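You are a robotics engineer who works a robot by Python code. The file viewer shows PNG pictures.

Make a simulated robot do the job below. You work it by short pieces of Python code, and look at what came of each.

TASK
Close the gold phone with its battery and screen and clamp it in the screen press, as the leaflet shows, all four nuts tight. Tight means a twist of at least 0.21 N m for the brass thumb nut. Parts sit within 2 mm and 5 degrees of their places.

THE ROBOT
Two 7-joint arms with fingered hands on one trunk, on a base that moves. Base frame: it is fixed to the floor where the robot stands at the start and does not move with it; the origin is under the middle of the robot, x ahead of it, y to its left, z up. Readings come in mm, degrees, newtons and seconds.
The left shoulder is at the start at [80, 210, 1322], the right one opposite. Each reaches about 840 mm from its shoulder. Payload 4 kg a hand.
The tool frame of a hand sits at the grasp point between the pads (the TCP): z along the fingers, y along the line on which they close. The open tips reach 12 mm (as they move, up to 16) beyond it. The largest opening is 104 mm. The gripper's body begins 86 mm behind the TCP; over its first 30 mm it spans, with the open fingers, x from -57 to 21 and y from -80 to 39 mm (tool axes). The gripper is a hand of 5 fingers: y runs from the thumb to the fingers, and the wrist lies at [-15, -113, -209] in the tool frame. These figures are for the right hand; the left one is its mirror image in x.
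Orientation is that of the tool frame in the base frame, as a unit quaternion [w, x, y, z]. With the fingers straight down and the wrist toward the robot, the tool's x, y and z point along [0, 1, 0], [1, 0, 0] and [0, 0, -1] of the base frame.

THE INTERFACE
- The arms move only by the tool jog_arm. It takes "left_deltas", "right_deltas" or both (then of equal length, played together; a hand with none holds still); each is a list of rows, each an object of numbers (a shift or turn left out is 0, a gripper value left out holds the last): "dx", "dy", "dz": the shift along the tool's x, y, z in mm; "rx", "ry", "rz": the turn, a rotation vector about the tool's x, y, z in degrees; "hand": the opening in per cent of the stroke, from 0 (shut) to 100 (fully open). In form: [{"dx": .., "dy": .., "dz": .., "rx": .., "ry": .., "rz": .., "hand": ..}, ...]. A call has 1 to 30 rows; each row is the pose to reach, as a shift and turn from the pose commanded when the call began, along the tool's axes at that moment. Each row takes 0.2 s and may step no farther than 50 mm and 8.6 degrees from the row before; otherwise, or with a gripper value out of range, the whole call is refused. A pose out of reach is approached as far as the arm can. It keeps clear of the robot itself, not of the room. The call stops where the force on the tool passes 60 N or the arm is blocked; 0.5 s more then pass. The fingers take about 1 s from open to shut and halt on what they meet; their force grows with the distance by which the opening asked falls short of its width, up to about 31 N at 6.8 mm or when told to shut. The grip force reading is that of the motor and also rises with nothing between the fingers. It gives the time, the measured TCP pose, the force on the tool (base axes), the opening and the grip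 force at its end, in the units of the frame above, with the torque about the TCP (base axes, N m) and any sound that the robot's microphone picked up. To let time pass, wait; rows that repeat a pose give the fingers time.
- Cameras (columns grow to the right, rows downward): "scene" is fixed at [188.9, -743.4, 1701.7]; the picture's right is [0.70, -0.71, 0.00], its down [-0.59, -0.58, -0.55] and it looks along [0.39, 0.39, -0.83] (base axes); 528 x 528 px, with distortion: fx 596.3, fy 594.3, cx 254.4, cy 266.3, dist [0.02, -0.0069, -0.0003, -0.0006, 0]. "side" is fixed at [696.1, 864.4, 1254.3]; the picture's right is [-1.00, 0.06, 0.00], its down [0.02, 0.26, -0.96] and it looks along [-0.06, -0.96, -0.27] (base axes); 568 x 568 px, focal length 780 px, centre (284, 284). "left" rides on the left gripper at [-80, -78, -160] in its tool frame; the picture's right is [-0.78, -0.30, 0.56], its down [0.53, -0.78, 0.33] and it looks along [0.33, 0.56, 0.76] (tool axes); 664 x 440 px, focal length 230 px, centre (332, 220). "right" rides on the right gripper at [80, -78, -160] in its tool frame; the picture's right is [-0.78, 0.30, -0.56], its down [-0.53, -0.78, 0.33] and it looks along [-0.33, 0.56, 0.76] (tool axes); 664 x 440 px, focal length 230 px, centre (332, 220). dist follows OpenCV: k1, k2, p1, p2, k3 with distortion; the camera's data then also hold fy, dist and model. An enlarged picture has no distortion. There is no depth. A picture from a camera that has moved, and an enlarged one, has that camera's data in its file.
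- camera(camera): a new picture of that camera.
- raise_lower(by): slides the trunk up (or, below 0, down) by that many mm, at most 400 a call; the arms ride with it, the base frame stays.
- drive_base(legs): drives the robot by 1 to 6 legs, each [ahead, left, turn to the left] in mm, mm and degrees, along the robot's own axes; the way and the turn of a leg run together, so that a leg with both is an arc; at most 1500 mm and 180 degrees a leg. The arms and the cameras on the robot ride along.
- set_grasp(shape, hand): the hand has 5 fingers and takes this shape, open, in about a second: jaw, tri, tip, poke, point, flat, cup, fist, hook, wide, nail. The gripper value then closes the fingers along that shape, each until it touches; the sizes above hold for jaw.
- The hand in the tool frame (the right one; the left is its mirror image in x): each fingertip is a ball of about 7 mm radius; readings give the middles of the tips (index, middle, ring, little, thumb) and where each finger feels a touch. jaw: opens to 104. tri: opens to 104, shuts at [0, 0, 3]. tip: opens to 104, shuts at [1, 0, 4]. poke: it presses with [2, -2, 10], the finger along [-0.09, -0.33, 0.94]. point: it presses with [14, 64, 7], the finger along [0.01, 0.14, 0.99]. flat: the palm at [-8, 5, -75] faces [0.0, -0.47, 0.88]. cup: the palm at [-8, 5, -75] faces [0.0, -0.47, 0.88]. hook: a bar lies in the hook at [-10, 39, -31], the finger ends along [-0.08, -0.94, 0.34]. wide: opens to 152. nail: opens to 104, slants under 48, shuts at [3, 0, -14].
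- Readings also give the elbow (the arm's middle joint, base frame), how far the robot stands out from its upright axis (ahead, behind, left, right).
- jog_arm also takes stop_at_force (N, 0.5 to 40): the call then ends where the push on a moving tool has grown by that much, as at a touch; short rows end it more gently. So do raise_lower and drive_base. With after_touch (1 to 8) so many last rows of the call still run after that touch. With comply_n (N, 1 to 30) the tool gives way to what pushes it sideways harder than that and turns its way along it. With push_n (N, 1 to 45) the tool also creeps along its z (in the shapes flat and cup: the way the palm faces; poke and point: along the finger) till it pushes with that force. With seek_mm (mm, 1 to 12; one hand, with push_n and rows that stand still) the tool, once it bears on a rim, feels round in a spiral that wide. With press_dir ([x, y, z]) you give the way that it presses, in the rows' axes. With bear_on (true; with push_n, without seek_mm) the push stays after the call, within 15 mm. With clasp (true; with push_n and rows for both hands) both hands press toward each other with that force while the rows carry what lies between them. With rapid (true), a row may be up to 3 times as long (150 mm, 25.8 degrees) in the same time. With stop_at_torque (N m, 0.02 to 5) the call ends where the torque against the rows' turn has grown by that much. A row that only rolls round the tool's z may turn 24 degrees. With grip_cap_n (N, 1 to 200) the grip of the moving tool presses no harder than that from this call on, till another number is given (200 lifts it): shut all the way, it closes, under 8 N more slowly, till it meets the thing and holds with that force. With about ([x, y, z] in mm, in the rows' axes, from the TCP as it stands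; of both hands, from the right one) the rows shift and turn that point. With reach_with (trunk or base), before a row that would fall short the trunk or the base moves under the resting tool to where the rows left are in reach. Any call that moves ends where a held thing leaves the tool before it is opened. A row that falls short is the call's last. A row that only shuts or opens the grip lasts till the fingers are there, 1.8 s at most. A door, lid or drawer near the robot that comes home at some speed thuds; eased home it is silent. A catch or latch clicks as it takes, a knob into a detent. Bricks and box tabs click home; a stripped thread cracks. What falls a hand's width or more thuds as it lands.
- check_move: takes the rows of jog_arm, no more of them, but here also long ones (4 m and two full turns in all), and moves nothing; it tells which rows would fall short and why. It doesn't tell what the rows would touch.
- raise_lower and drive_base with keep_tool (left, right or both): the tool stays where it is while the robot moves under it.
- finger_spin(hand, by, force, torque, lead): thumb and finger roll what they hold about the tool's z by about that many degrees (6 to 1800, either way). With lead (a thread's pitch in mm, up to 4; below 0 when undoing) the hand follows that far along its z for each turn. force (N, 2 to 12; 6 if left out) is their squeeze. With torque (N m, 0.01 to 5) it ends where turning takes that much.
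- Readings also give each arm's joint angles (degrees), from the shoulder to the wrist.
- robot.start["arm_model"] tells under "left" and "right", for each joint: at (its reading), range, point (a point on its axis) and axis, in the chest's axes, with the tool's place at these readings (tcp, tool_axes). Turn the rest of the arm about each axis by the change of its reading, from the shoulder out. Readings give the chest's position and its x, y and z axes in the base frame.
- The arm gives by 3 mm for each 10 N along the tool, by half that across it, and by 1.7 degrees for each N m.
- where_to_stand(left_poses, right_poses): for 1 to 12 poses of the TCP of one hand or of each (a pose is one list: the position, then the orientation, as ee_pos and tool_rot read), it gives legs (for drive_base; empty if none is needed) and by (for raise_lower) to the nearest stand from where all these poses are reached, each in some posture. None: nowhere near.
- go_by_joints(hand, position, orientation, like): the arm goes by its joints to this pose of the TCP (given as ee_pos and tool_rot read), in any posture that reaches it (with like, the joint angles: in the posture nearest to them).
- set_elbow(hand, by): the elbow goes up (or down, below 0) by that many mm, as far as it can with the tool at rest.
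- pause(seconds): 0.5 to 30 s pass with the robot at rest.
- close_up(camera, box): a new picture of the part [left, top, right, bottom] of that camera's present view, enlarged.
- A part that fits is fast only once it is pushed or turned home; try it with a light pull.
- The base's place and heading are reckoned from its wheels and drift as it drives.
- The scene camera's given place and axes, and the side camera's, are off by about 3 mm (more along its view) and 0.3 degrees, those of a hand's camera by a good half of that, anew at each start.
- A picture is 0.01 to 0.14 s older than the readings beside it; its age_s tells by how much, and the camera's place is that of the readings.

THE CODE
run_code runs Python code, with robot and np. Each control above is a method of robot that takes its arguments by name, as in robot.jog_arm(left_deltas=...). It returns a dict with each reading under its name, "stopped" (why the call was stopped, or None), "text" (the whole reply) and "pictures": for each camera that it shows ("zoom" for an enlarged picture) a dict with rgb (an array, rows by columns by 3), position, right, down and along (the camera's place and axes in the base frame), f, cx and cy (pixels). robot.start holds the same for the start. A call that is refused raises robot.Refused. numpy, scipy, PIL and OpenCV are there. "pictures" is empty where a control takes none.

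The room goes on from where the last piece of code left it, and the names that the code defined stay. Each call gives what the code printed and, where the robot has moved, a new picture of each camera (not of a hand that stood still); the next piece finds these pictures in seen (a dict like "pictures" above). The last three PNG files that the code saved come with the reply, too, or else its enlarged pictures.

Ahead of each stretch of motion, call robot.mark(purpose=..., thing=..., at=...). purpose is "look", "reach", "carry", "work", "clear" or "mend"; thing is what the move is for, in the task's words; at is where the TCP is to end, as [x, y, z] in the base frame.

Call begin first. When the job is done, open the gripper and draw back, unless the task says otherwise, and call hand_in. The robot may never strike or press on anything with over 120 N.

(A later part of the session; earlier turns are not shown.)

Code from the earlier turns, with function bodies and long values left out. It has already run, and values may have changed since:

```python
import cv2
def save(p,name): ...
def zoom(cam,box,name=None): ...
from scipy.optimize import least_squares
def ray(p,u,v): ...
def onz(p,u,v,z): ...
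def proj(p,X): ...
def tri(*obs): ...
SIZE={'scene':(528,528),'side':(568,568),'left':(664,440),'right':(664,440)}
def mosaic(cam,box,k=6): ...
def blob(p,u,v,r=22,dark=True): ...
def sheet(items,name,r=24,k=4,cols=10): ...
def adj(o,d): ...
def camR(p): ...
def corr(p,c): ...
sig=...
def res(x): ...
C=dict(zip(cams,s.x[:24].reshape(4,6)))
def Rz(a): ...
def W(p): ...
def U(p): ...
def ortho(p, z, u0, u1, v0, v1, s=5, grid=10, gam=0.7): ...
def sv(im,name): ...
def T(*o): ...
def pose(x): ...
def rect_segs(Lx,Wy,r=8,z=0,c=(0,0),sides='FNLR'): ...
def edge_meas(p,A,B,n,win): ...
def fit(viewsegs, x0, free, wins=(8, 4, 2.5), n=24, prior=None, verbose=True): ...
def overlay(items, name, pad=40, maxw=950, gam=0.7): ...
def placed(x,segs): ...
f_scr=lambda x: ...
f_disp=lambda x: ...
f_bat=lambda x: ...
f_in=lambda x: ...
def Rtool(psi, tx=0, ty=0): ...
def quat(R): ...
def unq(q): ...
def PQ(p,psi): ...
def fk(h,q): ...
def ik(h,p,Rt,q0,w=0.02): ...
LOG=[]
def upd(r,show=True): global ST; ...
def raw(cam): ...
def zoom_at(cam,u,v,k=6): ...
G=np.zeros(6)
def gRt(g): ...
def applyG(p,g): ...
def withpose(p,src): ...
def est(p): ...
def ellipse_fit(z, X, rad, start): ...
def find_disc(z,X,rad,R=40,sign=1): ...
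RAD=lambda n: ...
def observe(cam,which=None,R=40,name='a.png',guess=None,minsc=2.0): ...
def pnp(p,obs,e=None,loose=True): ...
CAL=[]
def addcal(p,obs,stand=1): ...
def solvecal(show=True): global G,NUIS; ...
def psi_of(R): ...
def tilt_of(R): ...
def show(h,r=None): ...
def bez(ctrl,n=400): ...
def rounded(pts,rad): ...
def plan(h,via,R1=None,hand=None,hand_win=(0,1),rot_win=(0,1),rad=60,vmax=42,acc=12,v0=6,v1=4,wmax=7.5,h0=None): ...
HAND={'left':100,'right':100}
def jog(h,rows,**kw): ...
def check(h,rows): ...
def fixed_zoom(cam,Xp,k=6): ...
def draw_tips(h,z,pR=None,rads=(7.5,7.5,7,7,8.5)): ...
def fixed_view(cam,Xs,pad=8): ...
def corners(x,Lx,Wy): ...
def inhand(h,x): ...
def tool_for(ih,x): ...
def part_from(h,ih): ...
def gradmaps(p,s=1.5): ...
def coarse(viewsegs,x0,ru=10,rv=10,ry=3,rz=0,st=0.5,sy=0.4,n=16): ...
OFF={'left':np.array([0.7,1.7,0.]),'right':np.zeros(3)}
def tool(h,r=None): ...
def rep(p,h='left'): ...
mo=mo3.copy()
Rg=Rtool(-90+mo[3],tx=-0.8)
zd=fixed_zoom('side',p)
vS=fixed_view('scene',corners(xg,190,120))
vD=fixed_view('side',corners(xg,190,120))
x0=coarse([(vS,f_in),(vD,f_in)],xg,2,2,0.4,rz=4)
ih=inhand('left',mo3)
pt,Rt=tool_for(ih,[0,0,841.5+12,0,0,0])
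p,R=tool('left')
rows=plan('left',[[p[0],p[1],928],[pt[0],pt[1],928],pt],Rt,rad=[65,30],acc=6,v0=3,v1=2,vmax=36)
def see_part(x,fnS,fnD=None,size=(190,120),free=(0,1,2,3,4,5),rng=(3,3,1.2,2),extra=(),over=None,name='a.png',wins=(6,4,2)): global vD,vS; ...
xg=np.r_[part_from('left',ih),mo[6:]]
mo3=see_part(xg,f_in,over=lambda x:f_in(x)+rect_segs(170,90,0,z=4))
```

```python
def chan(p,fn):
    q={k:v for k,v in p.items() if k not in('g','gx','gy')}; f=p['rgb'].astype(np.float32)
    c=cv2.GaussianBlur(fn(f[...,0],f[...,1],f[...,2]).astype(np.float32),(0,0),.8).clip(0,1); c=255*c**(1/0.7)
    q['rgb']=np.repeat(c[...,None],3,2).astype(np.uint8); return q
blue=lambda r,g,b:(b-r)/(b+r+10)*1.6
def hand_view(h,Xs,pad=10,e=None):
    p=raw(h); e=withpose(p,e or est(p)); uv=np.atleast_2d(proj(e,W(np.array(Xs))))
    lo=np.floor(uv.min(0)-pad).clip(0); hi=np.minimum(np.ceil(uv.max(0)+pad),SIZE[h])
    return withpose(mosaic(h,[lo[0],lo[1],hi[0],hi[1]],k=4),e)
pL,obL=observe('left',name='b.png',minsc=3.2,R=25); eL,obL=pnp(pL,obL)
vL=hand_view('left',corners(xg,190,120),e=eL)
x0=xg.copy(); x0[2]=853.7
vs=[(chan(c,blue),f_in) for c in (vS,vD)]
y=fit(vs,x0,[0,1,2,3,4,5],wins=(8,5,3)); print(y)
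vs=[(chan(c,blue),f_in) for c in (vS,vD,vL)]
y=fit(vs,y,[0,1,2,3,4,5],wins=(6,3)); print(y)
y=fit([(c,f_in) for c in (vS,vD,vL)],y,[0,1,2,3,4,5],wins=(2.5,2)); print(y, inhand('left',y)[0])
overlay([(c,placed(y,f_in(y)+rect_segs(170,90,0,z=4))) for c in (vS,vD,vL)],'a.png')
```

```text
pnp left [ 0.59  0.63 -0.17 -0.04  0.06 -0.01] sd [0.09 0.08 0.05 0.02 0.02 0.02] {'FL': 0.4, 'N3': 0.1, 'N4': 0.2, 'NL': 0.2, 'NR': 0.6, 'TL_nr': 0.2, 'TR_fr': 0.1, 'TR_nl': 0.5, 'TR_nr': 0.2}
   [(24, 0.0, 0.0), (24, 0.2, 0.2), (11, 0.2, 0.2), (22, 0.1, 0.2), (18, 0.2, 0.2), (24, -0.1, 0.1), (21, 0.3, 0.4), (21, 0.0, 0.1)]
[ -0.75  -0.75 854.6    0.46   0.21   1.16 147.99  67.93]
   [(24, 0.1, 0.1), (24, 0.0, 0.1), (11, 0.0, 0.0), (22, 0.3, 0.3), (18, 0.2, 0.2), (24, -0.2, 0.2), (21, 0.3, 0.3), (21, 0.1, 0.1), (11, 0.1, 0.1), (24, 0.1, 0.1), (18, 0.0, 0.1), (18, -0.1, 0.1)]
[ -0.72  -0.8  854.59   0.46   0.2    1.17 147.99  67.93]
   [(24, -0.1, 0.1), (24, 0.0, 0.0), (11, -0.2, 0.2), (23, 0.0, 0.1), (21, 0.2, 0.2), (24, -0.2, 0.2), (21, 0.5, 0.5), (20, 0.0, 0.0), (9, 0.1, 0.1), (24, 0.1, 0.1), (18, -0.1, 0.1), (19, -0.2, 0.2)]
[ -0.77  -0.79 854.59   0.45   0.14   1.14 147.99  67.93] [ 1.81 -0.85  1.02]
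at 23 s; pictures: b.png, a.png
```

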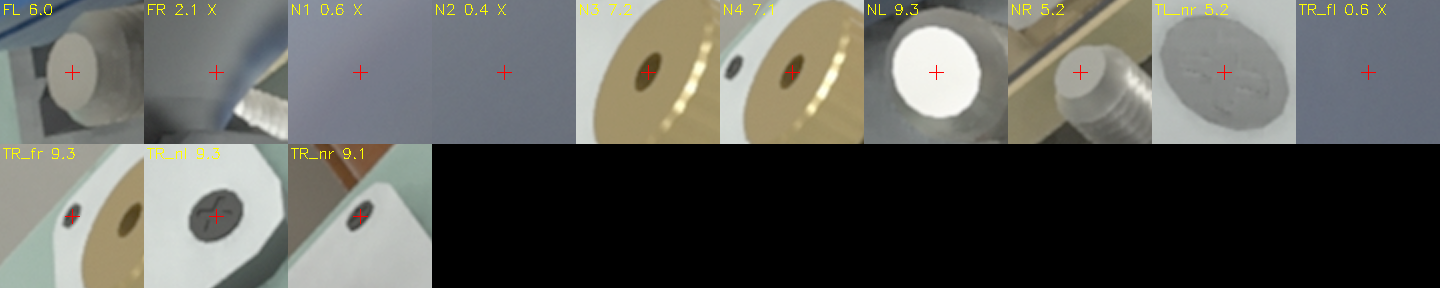

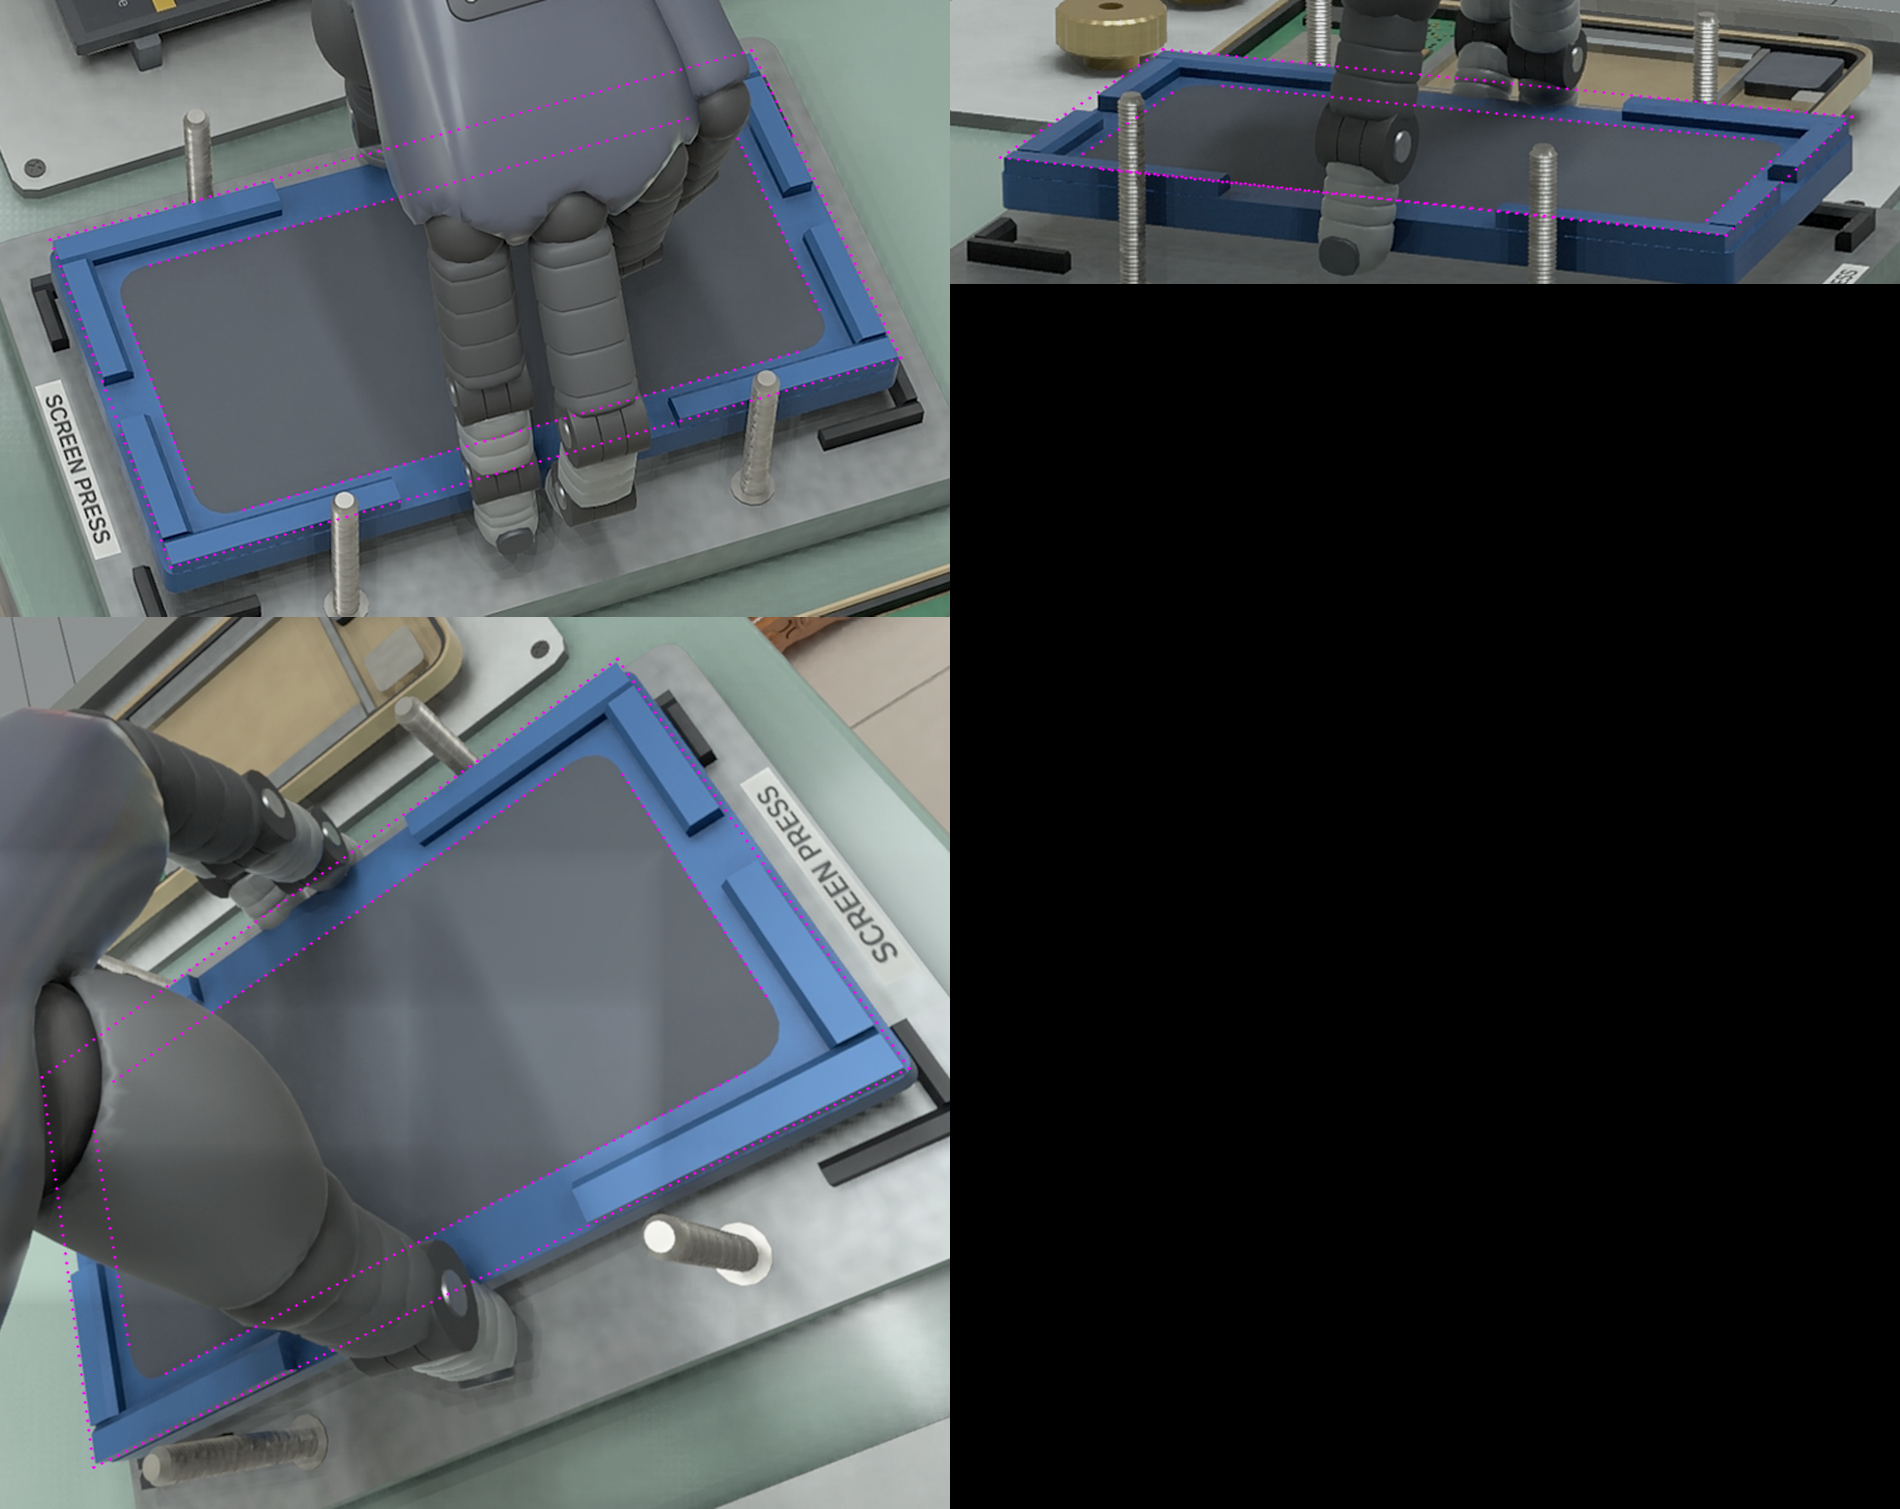

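```python
addcal(pL,obL)
mo3=y; ih=inhand('left',mo3)
pt,Rt=tool_for(ih,[0,0,844.2,0,0,0]); 
rows=plan('left',[pt+[0,0,6.5],pt],Rt,rad=2,acc=1,v0=1.5,v1=1,vmax=2.2,rot_win=(0,.4))
r=jog('left',rows,stop_at_force=3)
def see_mould(xg):
    global vS,vD
    vS=fixed_view('scene',corners(xg,190,120)); vD=fixed_view('side',corners(xg,190,120))
    y=fit([(chan(c,blue),f_in) for c in (vS,vD)],xg,[0,1,2,3,4,5],wins=(10,5,3),verbose=False)
    y=fit([(c,f_in) for c in (vS,vD)],y,[0,1,2,3,4,5],wins=(2.5,2)); print(xg[:6],y[:6])
    overlay([(c,placed(y,f_in(y))) for c in (vS,vD)],'a.png'); return y
mo3=see_mould(np.r_[part_from('left',ih),mo[6:]])
```

```text
left t 24.8 tcp [ -0.56  -0.99 845.3 ] psi -89.86 tilt [ 1.69 -0.66] F [-0.32 -1.16 -3.1 ] T [-0.07 -0.02  0.09] gap 93.9 grip 19.7 stop None
   tips [[-8.5, 50.1, 5.2], [8.5, 49.2, 5.4], [24.7, -3.8, -65.7], [37.0, -4.7, -69.5], [0.5, -51.7, 4.4]] q [0.6, 18.5, -22.2, 73.5, 42.3, -76.4, -73.8] {'left_touch': [[-9.0, 43.7, 0.9], [7.8, 45.3, 5.0], None, None, [0.1, -45.3, -0.6]]}
    ["left joints allow a turn about the tool's z of: [120.0, -230.0]"]
   [(24, -0.1, 0.1), (24, -0.1, 0.1), (12, -0.2, 0.2), (19, -0.1, 0.1), (19, 0.1, 0.1), (24, -0.0, 0.0), (21, -0.2, 0.3), (20, -0.1, 0.1)]
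[  1.28  -0.15 844.32  -0.13  -0.17   0.  ] [  0.11   0.3  844.18  -0.27  -0.18  -1.78]
at 25 s; pictures: scene, left, side, a.png
```

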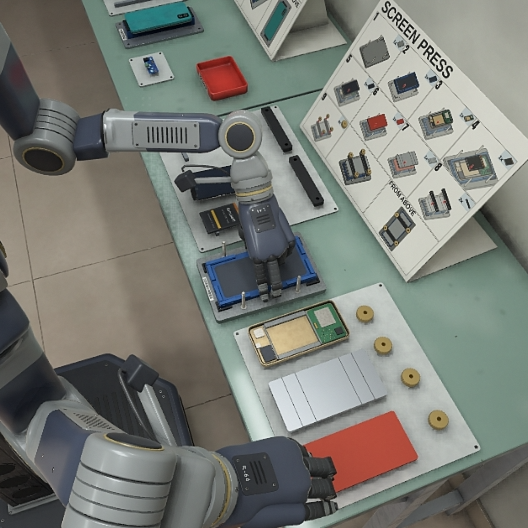

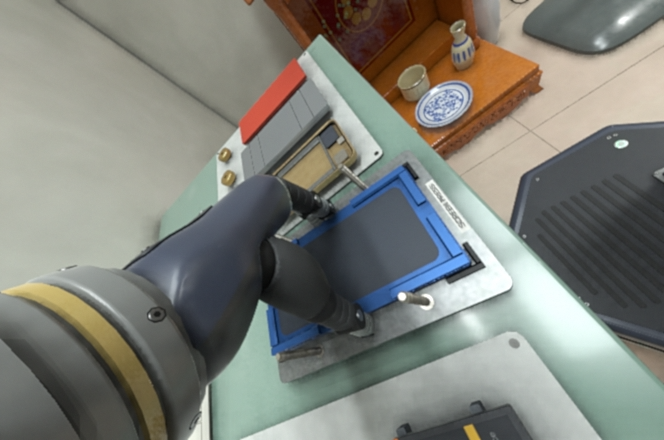

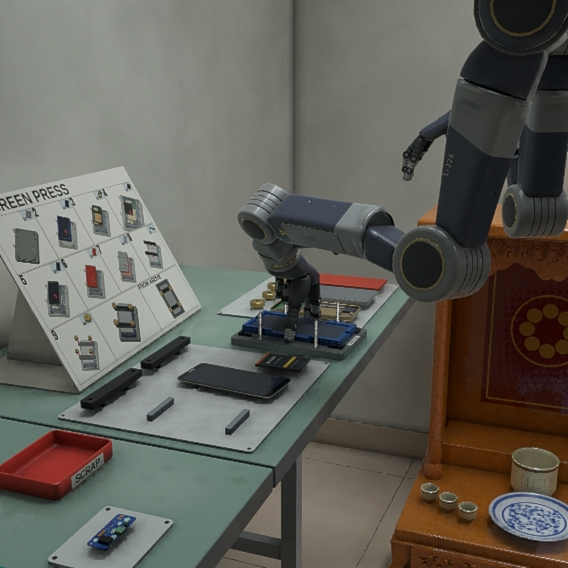

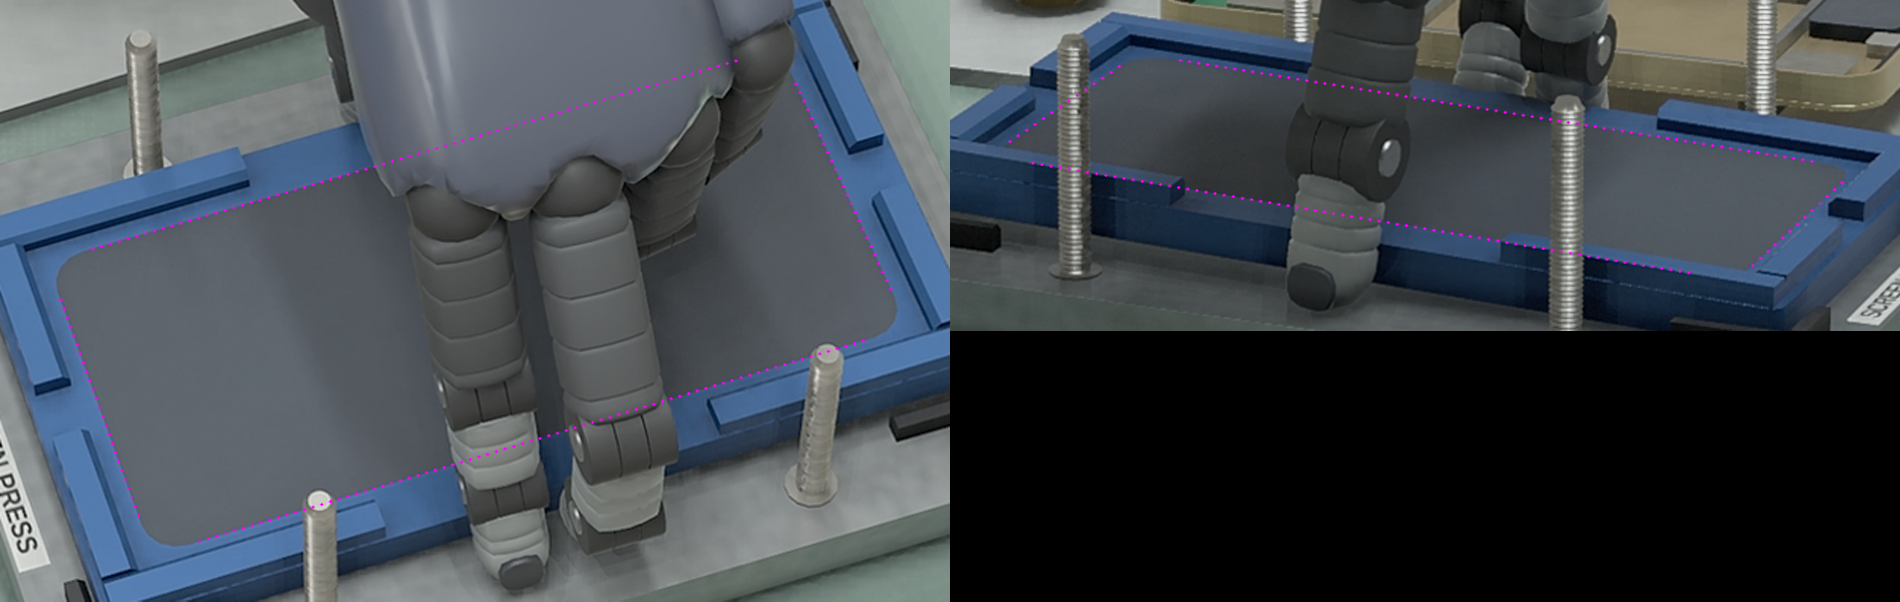

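```python
robot.mark(purpose='clear',thing='blue mould of the screen press',at=rep(tool('left')[0]))
r=jog('left',[{'hand':100}])
mo3=see_mould(np.r_[0,0,841.5,0,0,0,mo[6:]])
```

```text
left t 30.0 tcp [ -0.42  -1.26 845.  ] psi -89.86 tilt [ 1.69 -0.66] F [-0.22 -0.22  0.9 ] T [-0.03 -0.    0.  ] gap 94.5 grip 0.0 stop None
   tips [[-8.9, 51.6, 5.8], [8.6, 53.8, 5.5], [24.7, -3.8, -65.7], [37.0, -4.7, -69.5], [-0.2, -54.9, 2.6]] q [0.6, 18.6, -22.2, 73.3, 42.3, -76.4, -73.8] {'left_touch': [None, [4.5, 56.1, 12.2], None, None, None]}
    ["left joints allow a turn about the tool's z of: [120.0, -230.0]"]
   [(24, -0.2, 0.2), (24, -0.0, 0.0), (12, -0.2, 0.2), (20, -0.0, 0.0), (22, 0.1, 0.1), (24, -0.1, 0.1), (23, 0.0, 0.0), (21, -0.0, 0.1)]
[  0.    0.  841.5   0.    0.    0. ] [ -0.09   0.55 841.05  -0.05   0.01  -0.02]
at 34 s; pictures: scene, side, a.png
```

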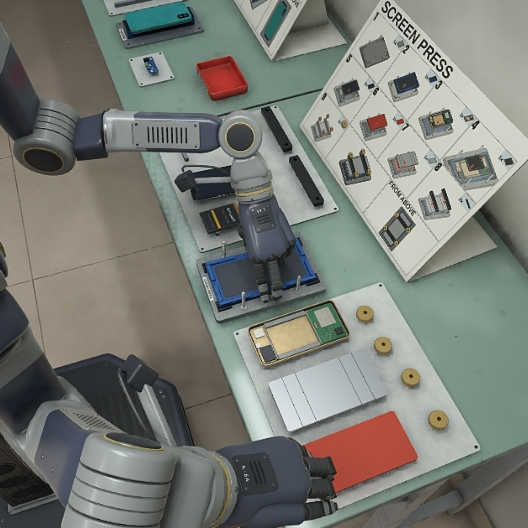

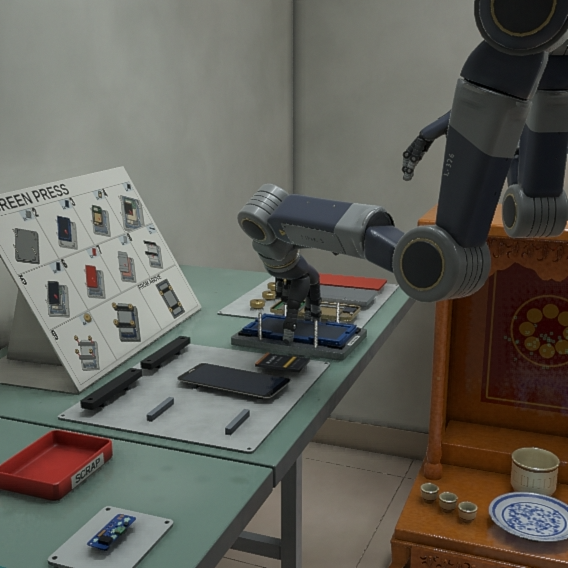

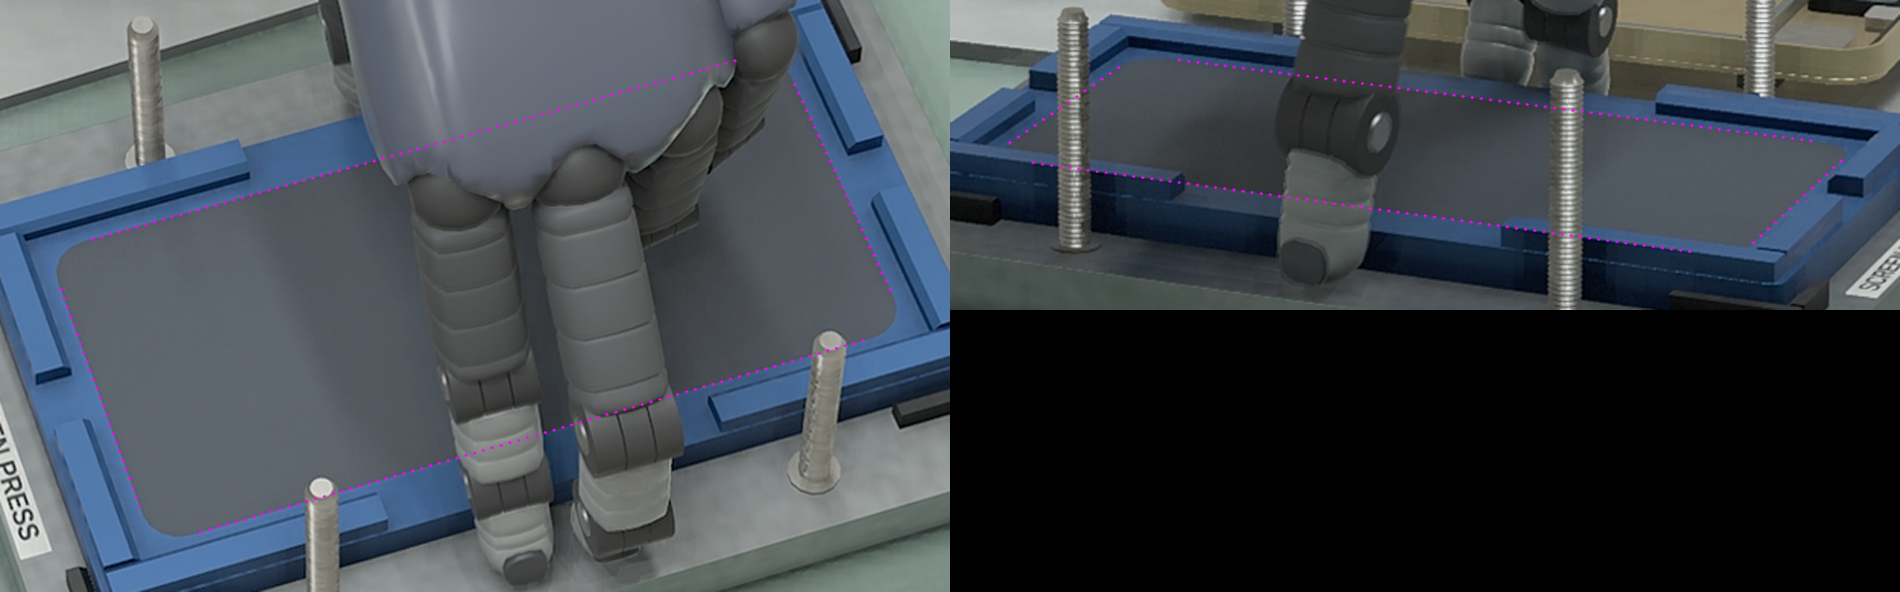

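```python
MOULD=mo3.copy()
p,R=tool('left')
robot.mark(purpose='clear',thing='blue mould of the screen press',at=rep([-15,185,925]))
rows=plan('left',[[p[0],p[1],925],[-15,185,925]],Rtool(-88),rad=35,acc=8,v0=3,hand=64,hand_win=(.45,.95),rot_win=(.3,1))
r=jog('left',rows)
robot.mark(purpose='reach',thing='gold phone',at=rep([20.7,-128,840],'right'))
r=upd(robot.set_grasp(shape='tri',hand='right')); show('right')
rows=plan('right',[[15,-140,950],[20.7,-128,872]],Rtool(92.1),rad=70,rot_win=(0,.85),hand=86,hand_win=(.2,.8))
check('right',rows)
```

```text
left t 37.5 tcp [-17.58 187.55 927.2 ] psi -88.32 tilt [0. 0.] F [-0.27  0.31  0.5 ] T [ 0.01  0.02 -0.01] gap 58.0 grip 0.2 stop None
   tips [[-8.0, 36.0, 3.7], [9.1, 35.8, 2.7], [24.3, -6.5, -56.9], [36.0, -7.9, -63.9], [0.4, -34.9, 2.9]] q [23.2, 18.2, -11.9, 88.7, 42.7, -108.3, -86.8] {}
    ["left joints allow a turn about the tool's z of: [140.0, -160.0]"]
right t 38.5 tcp [-134.32 -384.88 1053.4 ] psi -0.22 tilt [-0.13  0.22] F [-0.49 -0.36 -1.  ] T [-0.02  0.01  0.  ] gap 102.1 grip 0.1 stop None
   tips [[8.7, 57.2, 2.9], [-8.8, 58.5, 4.3], [-25.5, -6.8, -52.0], [-36.4, -9.4, -55.7], [-0.2, -59.4, 1.9]] q [63.4, 11.3, -1.6, 127.7, 36.0, -114.5, -39.2] {}
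17 every row is in reach
right fingertips at the last pose, as now bent (base frame): [[577.0, -431.0, 869.0], [593.0, -437.0, 868.0], [581.0, -503.0, 924.0], [590.0, -509.0, 928.0], [537.0, -541.0, 870.0]]
at 38 s; pictures: scene, left, side
```

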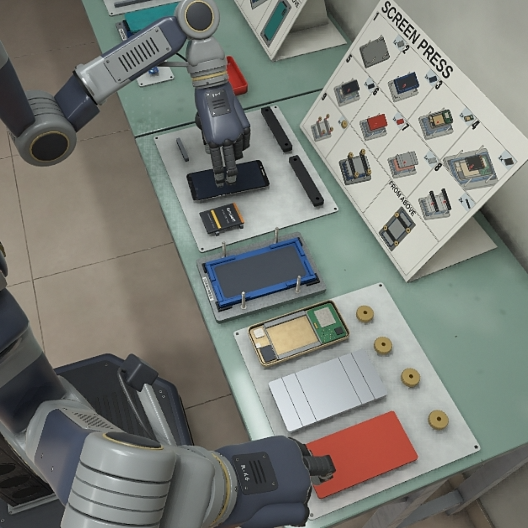

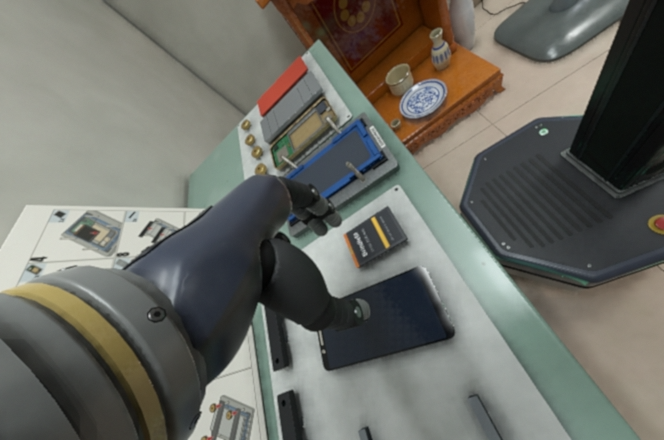

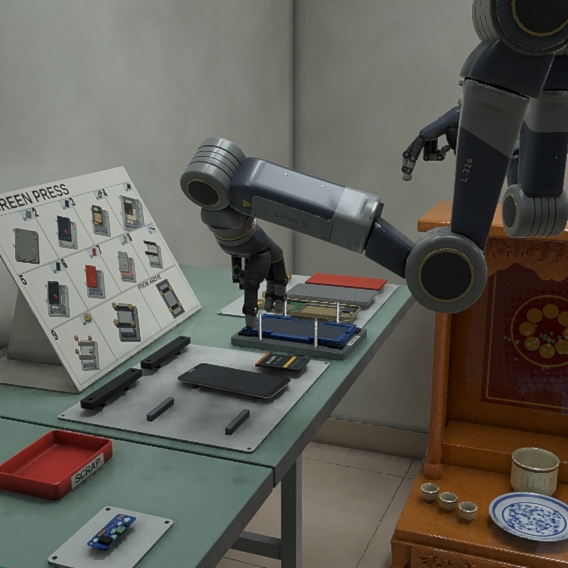

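```python
HAND['right']=100
rows=plan('right',[[15,-140,950],[20.7,-128,872]],Rtool(92.1),rad=70,rot_win=(0,.85),hand=88,hand_win=(.2,.8))
r=jog('right',rows)
pR,obR=observe('right',name='b.png',minsc=3.2,R=25); eR,obR=pnp(pR,obR)
pL,obL=observe('left',name='c.png',minsc=3.2,R=25); eL,obL=pnp(pL,obL)
p,R=tool('right'); zd=fixed_zoom('side',p); zs=fixed_zoom('scene',p)
sv(np.hstack([draw_tips('right',zd,rads=(7,7,7,7,8))[:1056],draw_tips('right',zs,rads=(7,7,7,7,8))]),'a.png')
```

```text
right t 42.9 tcp [  17.92 -128.5   872.4 ] psi 91.92 tilt [ 0.08 -0.33] F [-0.04  0.98  0.2 ] T [ 0.02  0.01 -0.01] gap 89.9 grip 0.0 stop None
   tips [[9.0, 53.2, 4.7], [-9.0, 52.8, 4.7], [-24.9, -7.2, -54.9], [-36.8, -9.3, -60.9], [0.0, -54.1, 3.2]] q [25.6, 24.1, -29.8, 73.3, 48.5, -92.8, -86.8] {}
    ["right joints allow a turn about the tool's z of: [190.0, -120.0]"]
pnp right [ 1.04 -0.13  1.36  0.05  0.08  0.08] sd [0.13 0.11 0.07 0.02 0.02 0.02] {'B1a': 0.1, 'B1b': 0.1, 'B2a': 0.2, 'B2b': 0.3, 'N1': 0.1, 'N2': 0.2, 'NL': 17.6, 'NR': 0.2, 'TL_fl': 23.8, 'TL_nl': 0.2, 'TL_nr': 0.1, 'TR_nl': 0.1}
pnp left [ 1.    0.03 -1.11  0.06 -0.05 -0.06] sd [0.19 0.17 0.09 0.02 0.03 0.02] {'B1b': 0.2, 'B2a': 0.2, 'FR': 11.5, 'N1': 0.2, 'N2': 0.1, 'N3': 0.1, 'NL': 0.1, 'NR': 15.3, 'TL_nr': 0.3, 'TR_fr': 0.4, 'TR_nl': 0.2, 'TR_nr': 0.0}
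at 43 s; pictures: scene, right, side, b.png, c.png
```

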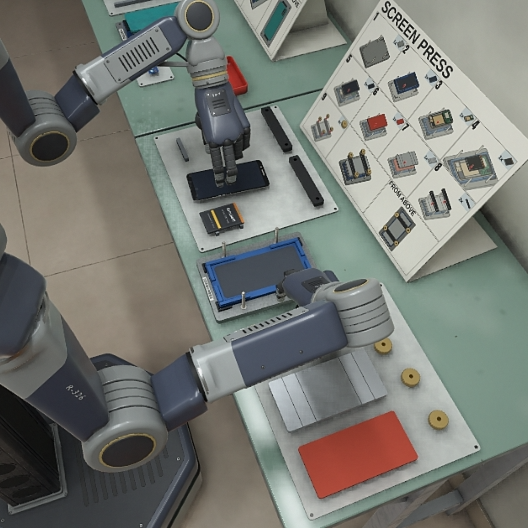

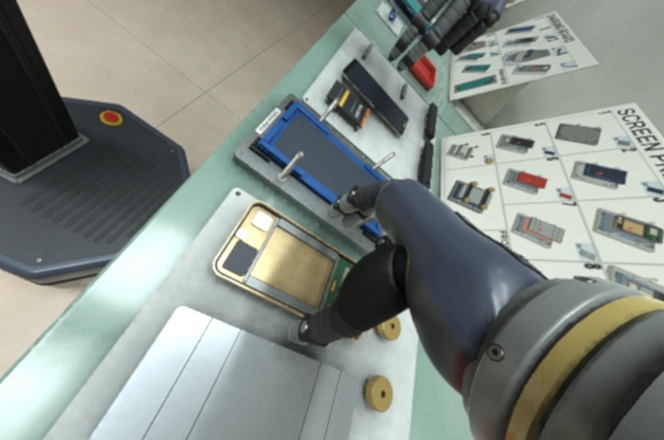

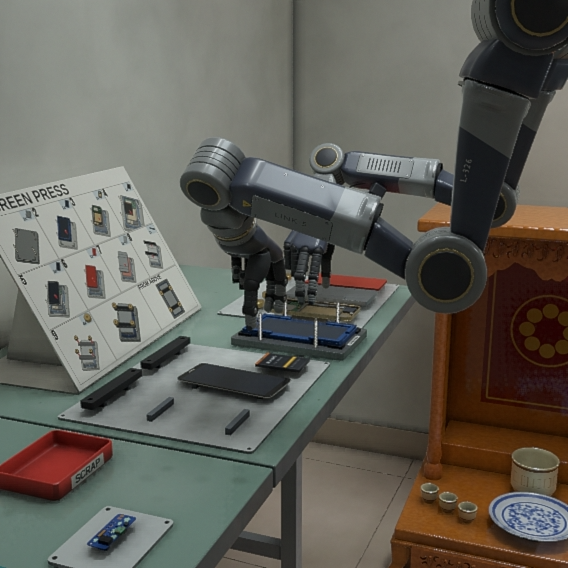

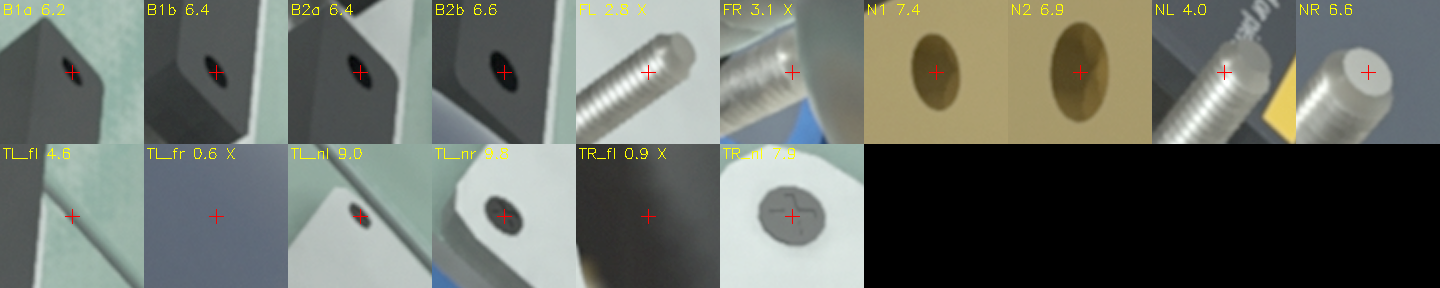

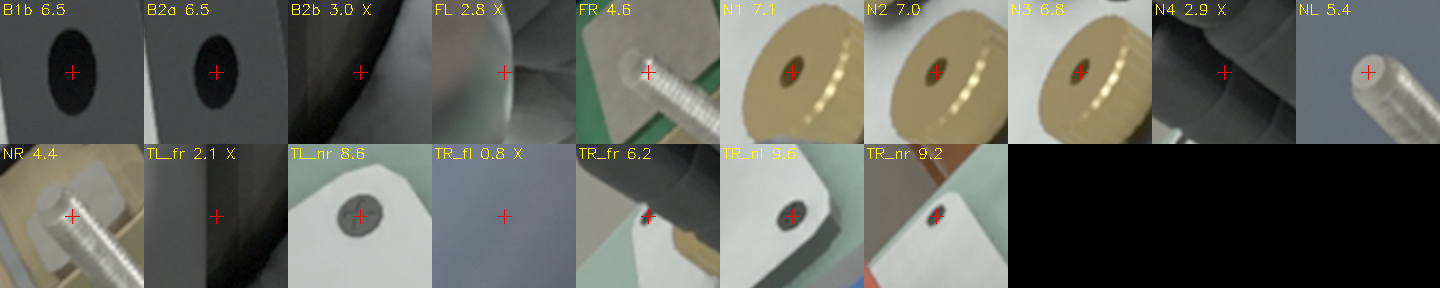

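```python
addcal(pR,obR); addcal(pL,obL)
def solvecal(show=True,sp=.6,sr=.07):
    global G,NUIS
    n=len(CAL)
    def res(x):
        g1=np.array([x[0],x[1],x[2],0,0,x[3]]); g0=np.array([x[4],x[5],x[2],0,0,x[6]]); c={'left':x[7:13],'right':x[13:19]}; nu=x[19:].reshape(n,6); r=[]
        for (p,X,y,st),d in zip(CAL,nu):
            q=corr(applyG(corr(p,c[p['cam']]),g1 if st else g0),d); q.update(f=1,cx=0,cy=0)
            r.append(((proj(q,X)-y)*1380/.4).ravel()); r.append(d/np.array([sp]*3+[sr]*3))
        r+= [x[:7]/np.array([20,20,3,1,3,3,.3]),c['left']/sig['left'],c['right']/sig['right']]
        return np.concatenate(r)
    s=least_squares(res,np.zeros(19+6*n)); x=s.x; sd=np.sqrt(np.diag(np.linalg.inv(s.jac.T@s.jac)))
    G=np.array([x[0],x[1],x[2],0,0,x[3]]); C['left']=x[7:13]; C['right']=x[13:19]; NUIS=x[19:].reshape(n,6)
    if show: print('G',x[:7],sd[:4],'\nCl',x[7:13],sd[7:13],'\nCr',x[13:19],sd[13:19],'\nlast nuis',NUIS[-3:] if show is True else NUIS)
solvecal('all'); OFF['left']=np.zeros(3)
for l in LOG:
    if 'left_touch' in l: print(l['time_s'],tool('left',l)[0])
show('right')
p,R=tool('right'); zd=fixed_zoom('side',p+[0,40,0]); 
zl=withpose(zoom_at('left',*proj(eL,W(p+[0,50,0]))),eL)
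sv(draw_tips('right',zd,rads=(7,7,7,7,8)),'a.png'); sv(draw_tips('right',zl,rads=(7,7,7,7,8)),'b.png')
```

```text
G [-5.24  2.12  0.51 -0.12 -0.46 -0.53 -0.06] [0.37 0.35 1.37 0.06] 
Cl [-1.05  1.38  0.21  0.02  0.06 -0.03] [0.82 0.6  1.09 0.05 0.04 0.05] 
Cr [ 0.79 -0.84  2.37 -0.05 -0.16 -0.09] [0.85 0.6  1.13 0.05 0.05 0.06] 
last nuis [[-0.17  0.27  0.09  0.01  0.03  0.02]
 [ 0.57 -0.06 -0.23  0.02 -0.03  0.03]
 [-0.03 -0.16 -0.72 -0.03 -0.01  0.04]
 [-0.5  -0.1  -0.01 -0.07 -0.05 -0.1 ]
 [-0.28 -0.15  0.88  0.02 -0.01 -0.02]
 [-0.07  0.43  0.36 -0.04  0.05 -0.  ]
 [ 0.03  0.06  0.35  0.04  0.05  0.05]
 [ 0.42 -0.22 -0.61  0.06 -0.05 -0.05]]
10.8 [ 16.16 339.28 842.81]
17.1 [ 15.04 347.2  839.81]
18.6 [ 14.37 347.2  858.41]
23.1 [ -3.11  -2.47 855.61]
24.8 [ -1.1   -1.81 845.31]
30.0 [ -0.96  -2.08 845.01]
right t 42.9 tcp [  18.01 -127.63  872.41] psi 91.89 tilt [ 0.08 -0.33] F [-0.04  0.98  0.2 ] T [ 0.02  0.01 -0.01] gap 89.9 grip 0.0 stop None
   tips [[9.0, 53.2, 4.7], [-9.0, 52.8, 4.7], [-24.9, -7.2, -54.9], [-36.8, -9.3, -60.9], [0.0, -54.1, 3.2]] q [25.6, 24.1, -29.8, 73.3, 48.5, -92.8, -86.8] {}
at 43 s; pictures: a.png, b.png
```

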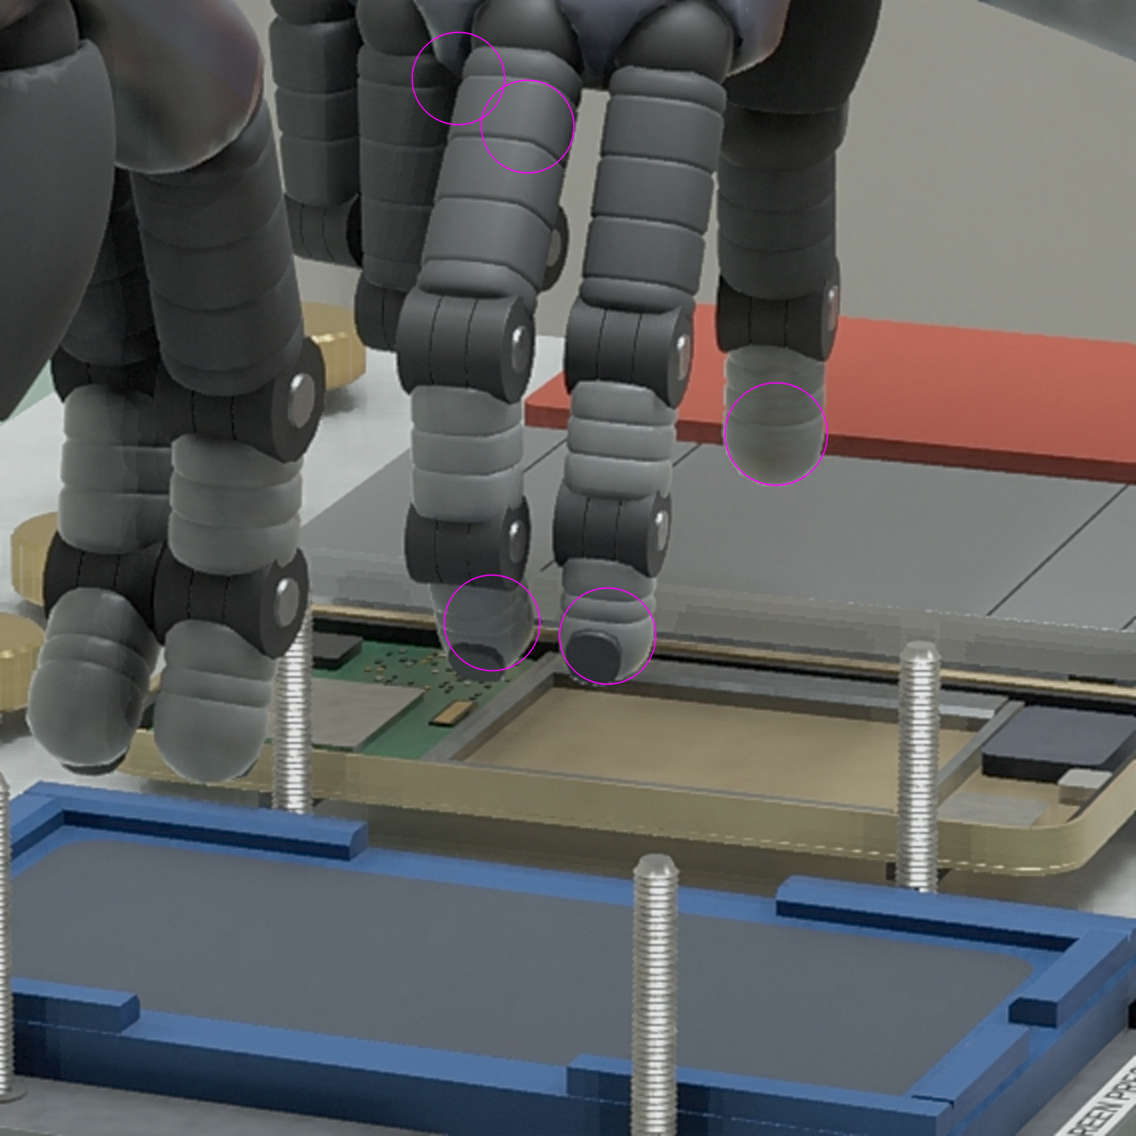

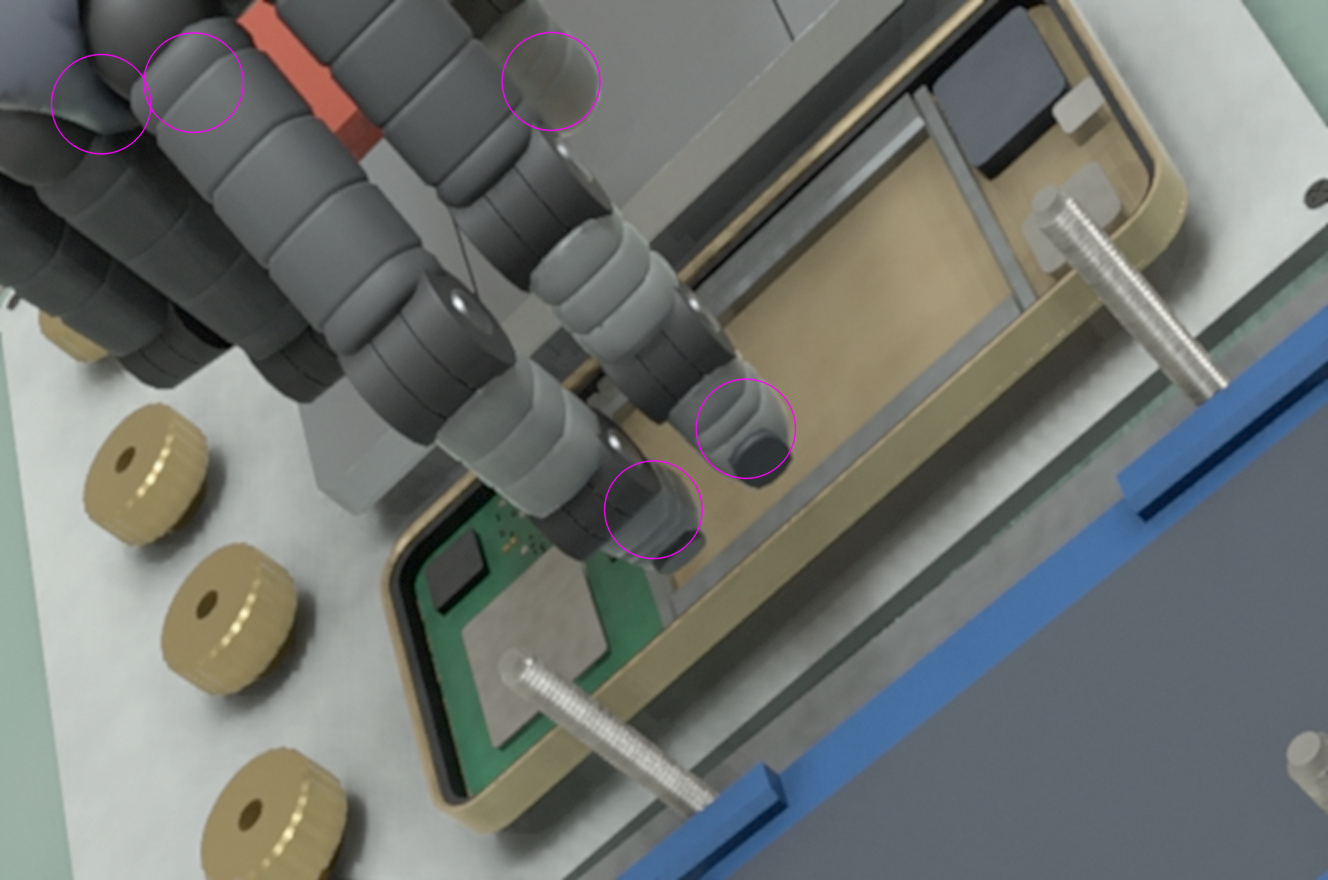

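```python
OFF['left']=np.array([0.5,1.0,0])
ph=np.array([20.7,-128,839.6,2.1,0,0,154,74])
vR=hand_view('right',corners(ph,160,80),e=eR); vL=hand_view('left',corners(ph,160,80),e=eL)
z1=withpose(zoom_at('right',*proj(eR,W([-45,-152,838]))),eR); z2=withpose(zoom_at('right',*proj(eR,W([-35,-108,838]))),eR)
g=lambda z,k=1.4:cv2.resize((255*(z['rgb']/255.)**.7).astype(np.uint8),None,fx=k,fy=k,interpolation=cv2.INTER_CUBIC)
sv(np.hstack([g(z1),g(z2)]),'a.png')
z3=withpose(zoom_at('left',*proj(eL,W([-25,-135,838]))),eL); sv(g(z3,2.5),'b.png')
sv(ortho(vR,839.6,-62,50,-172,-82,s=12,grid=5),'c.png')
```

```text
at 43 s; pictures: a.png, b.png, c.png
```

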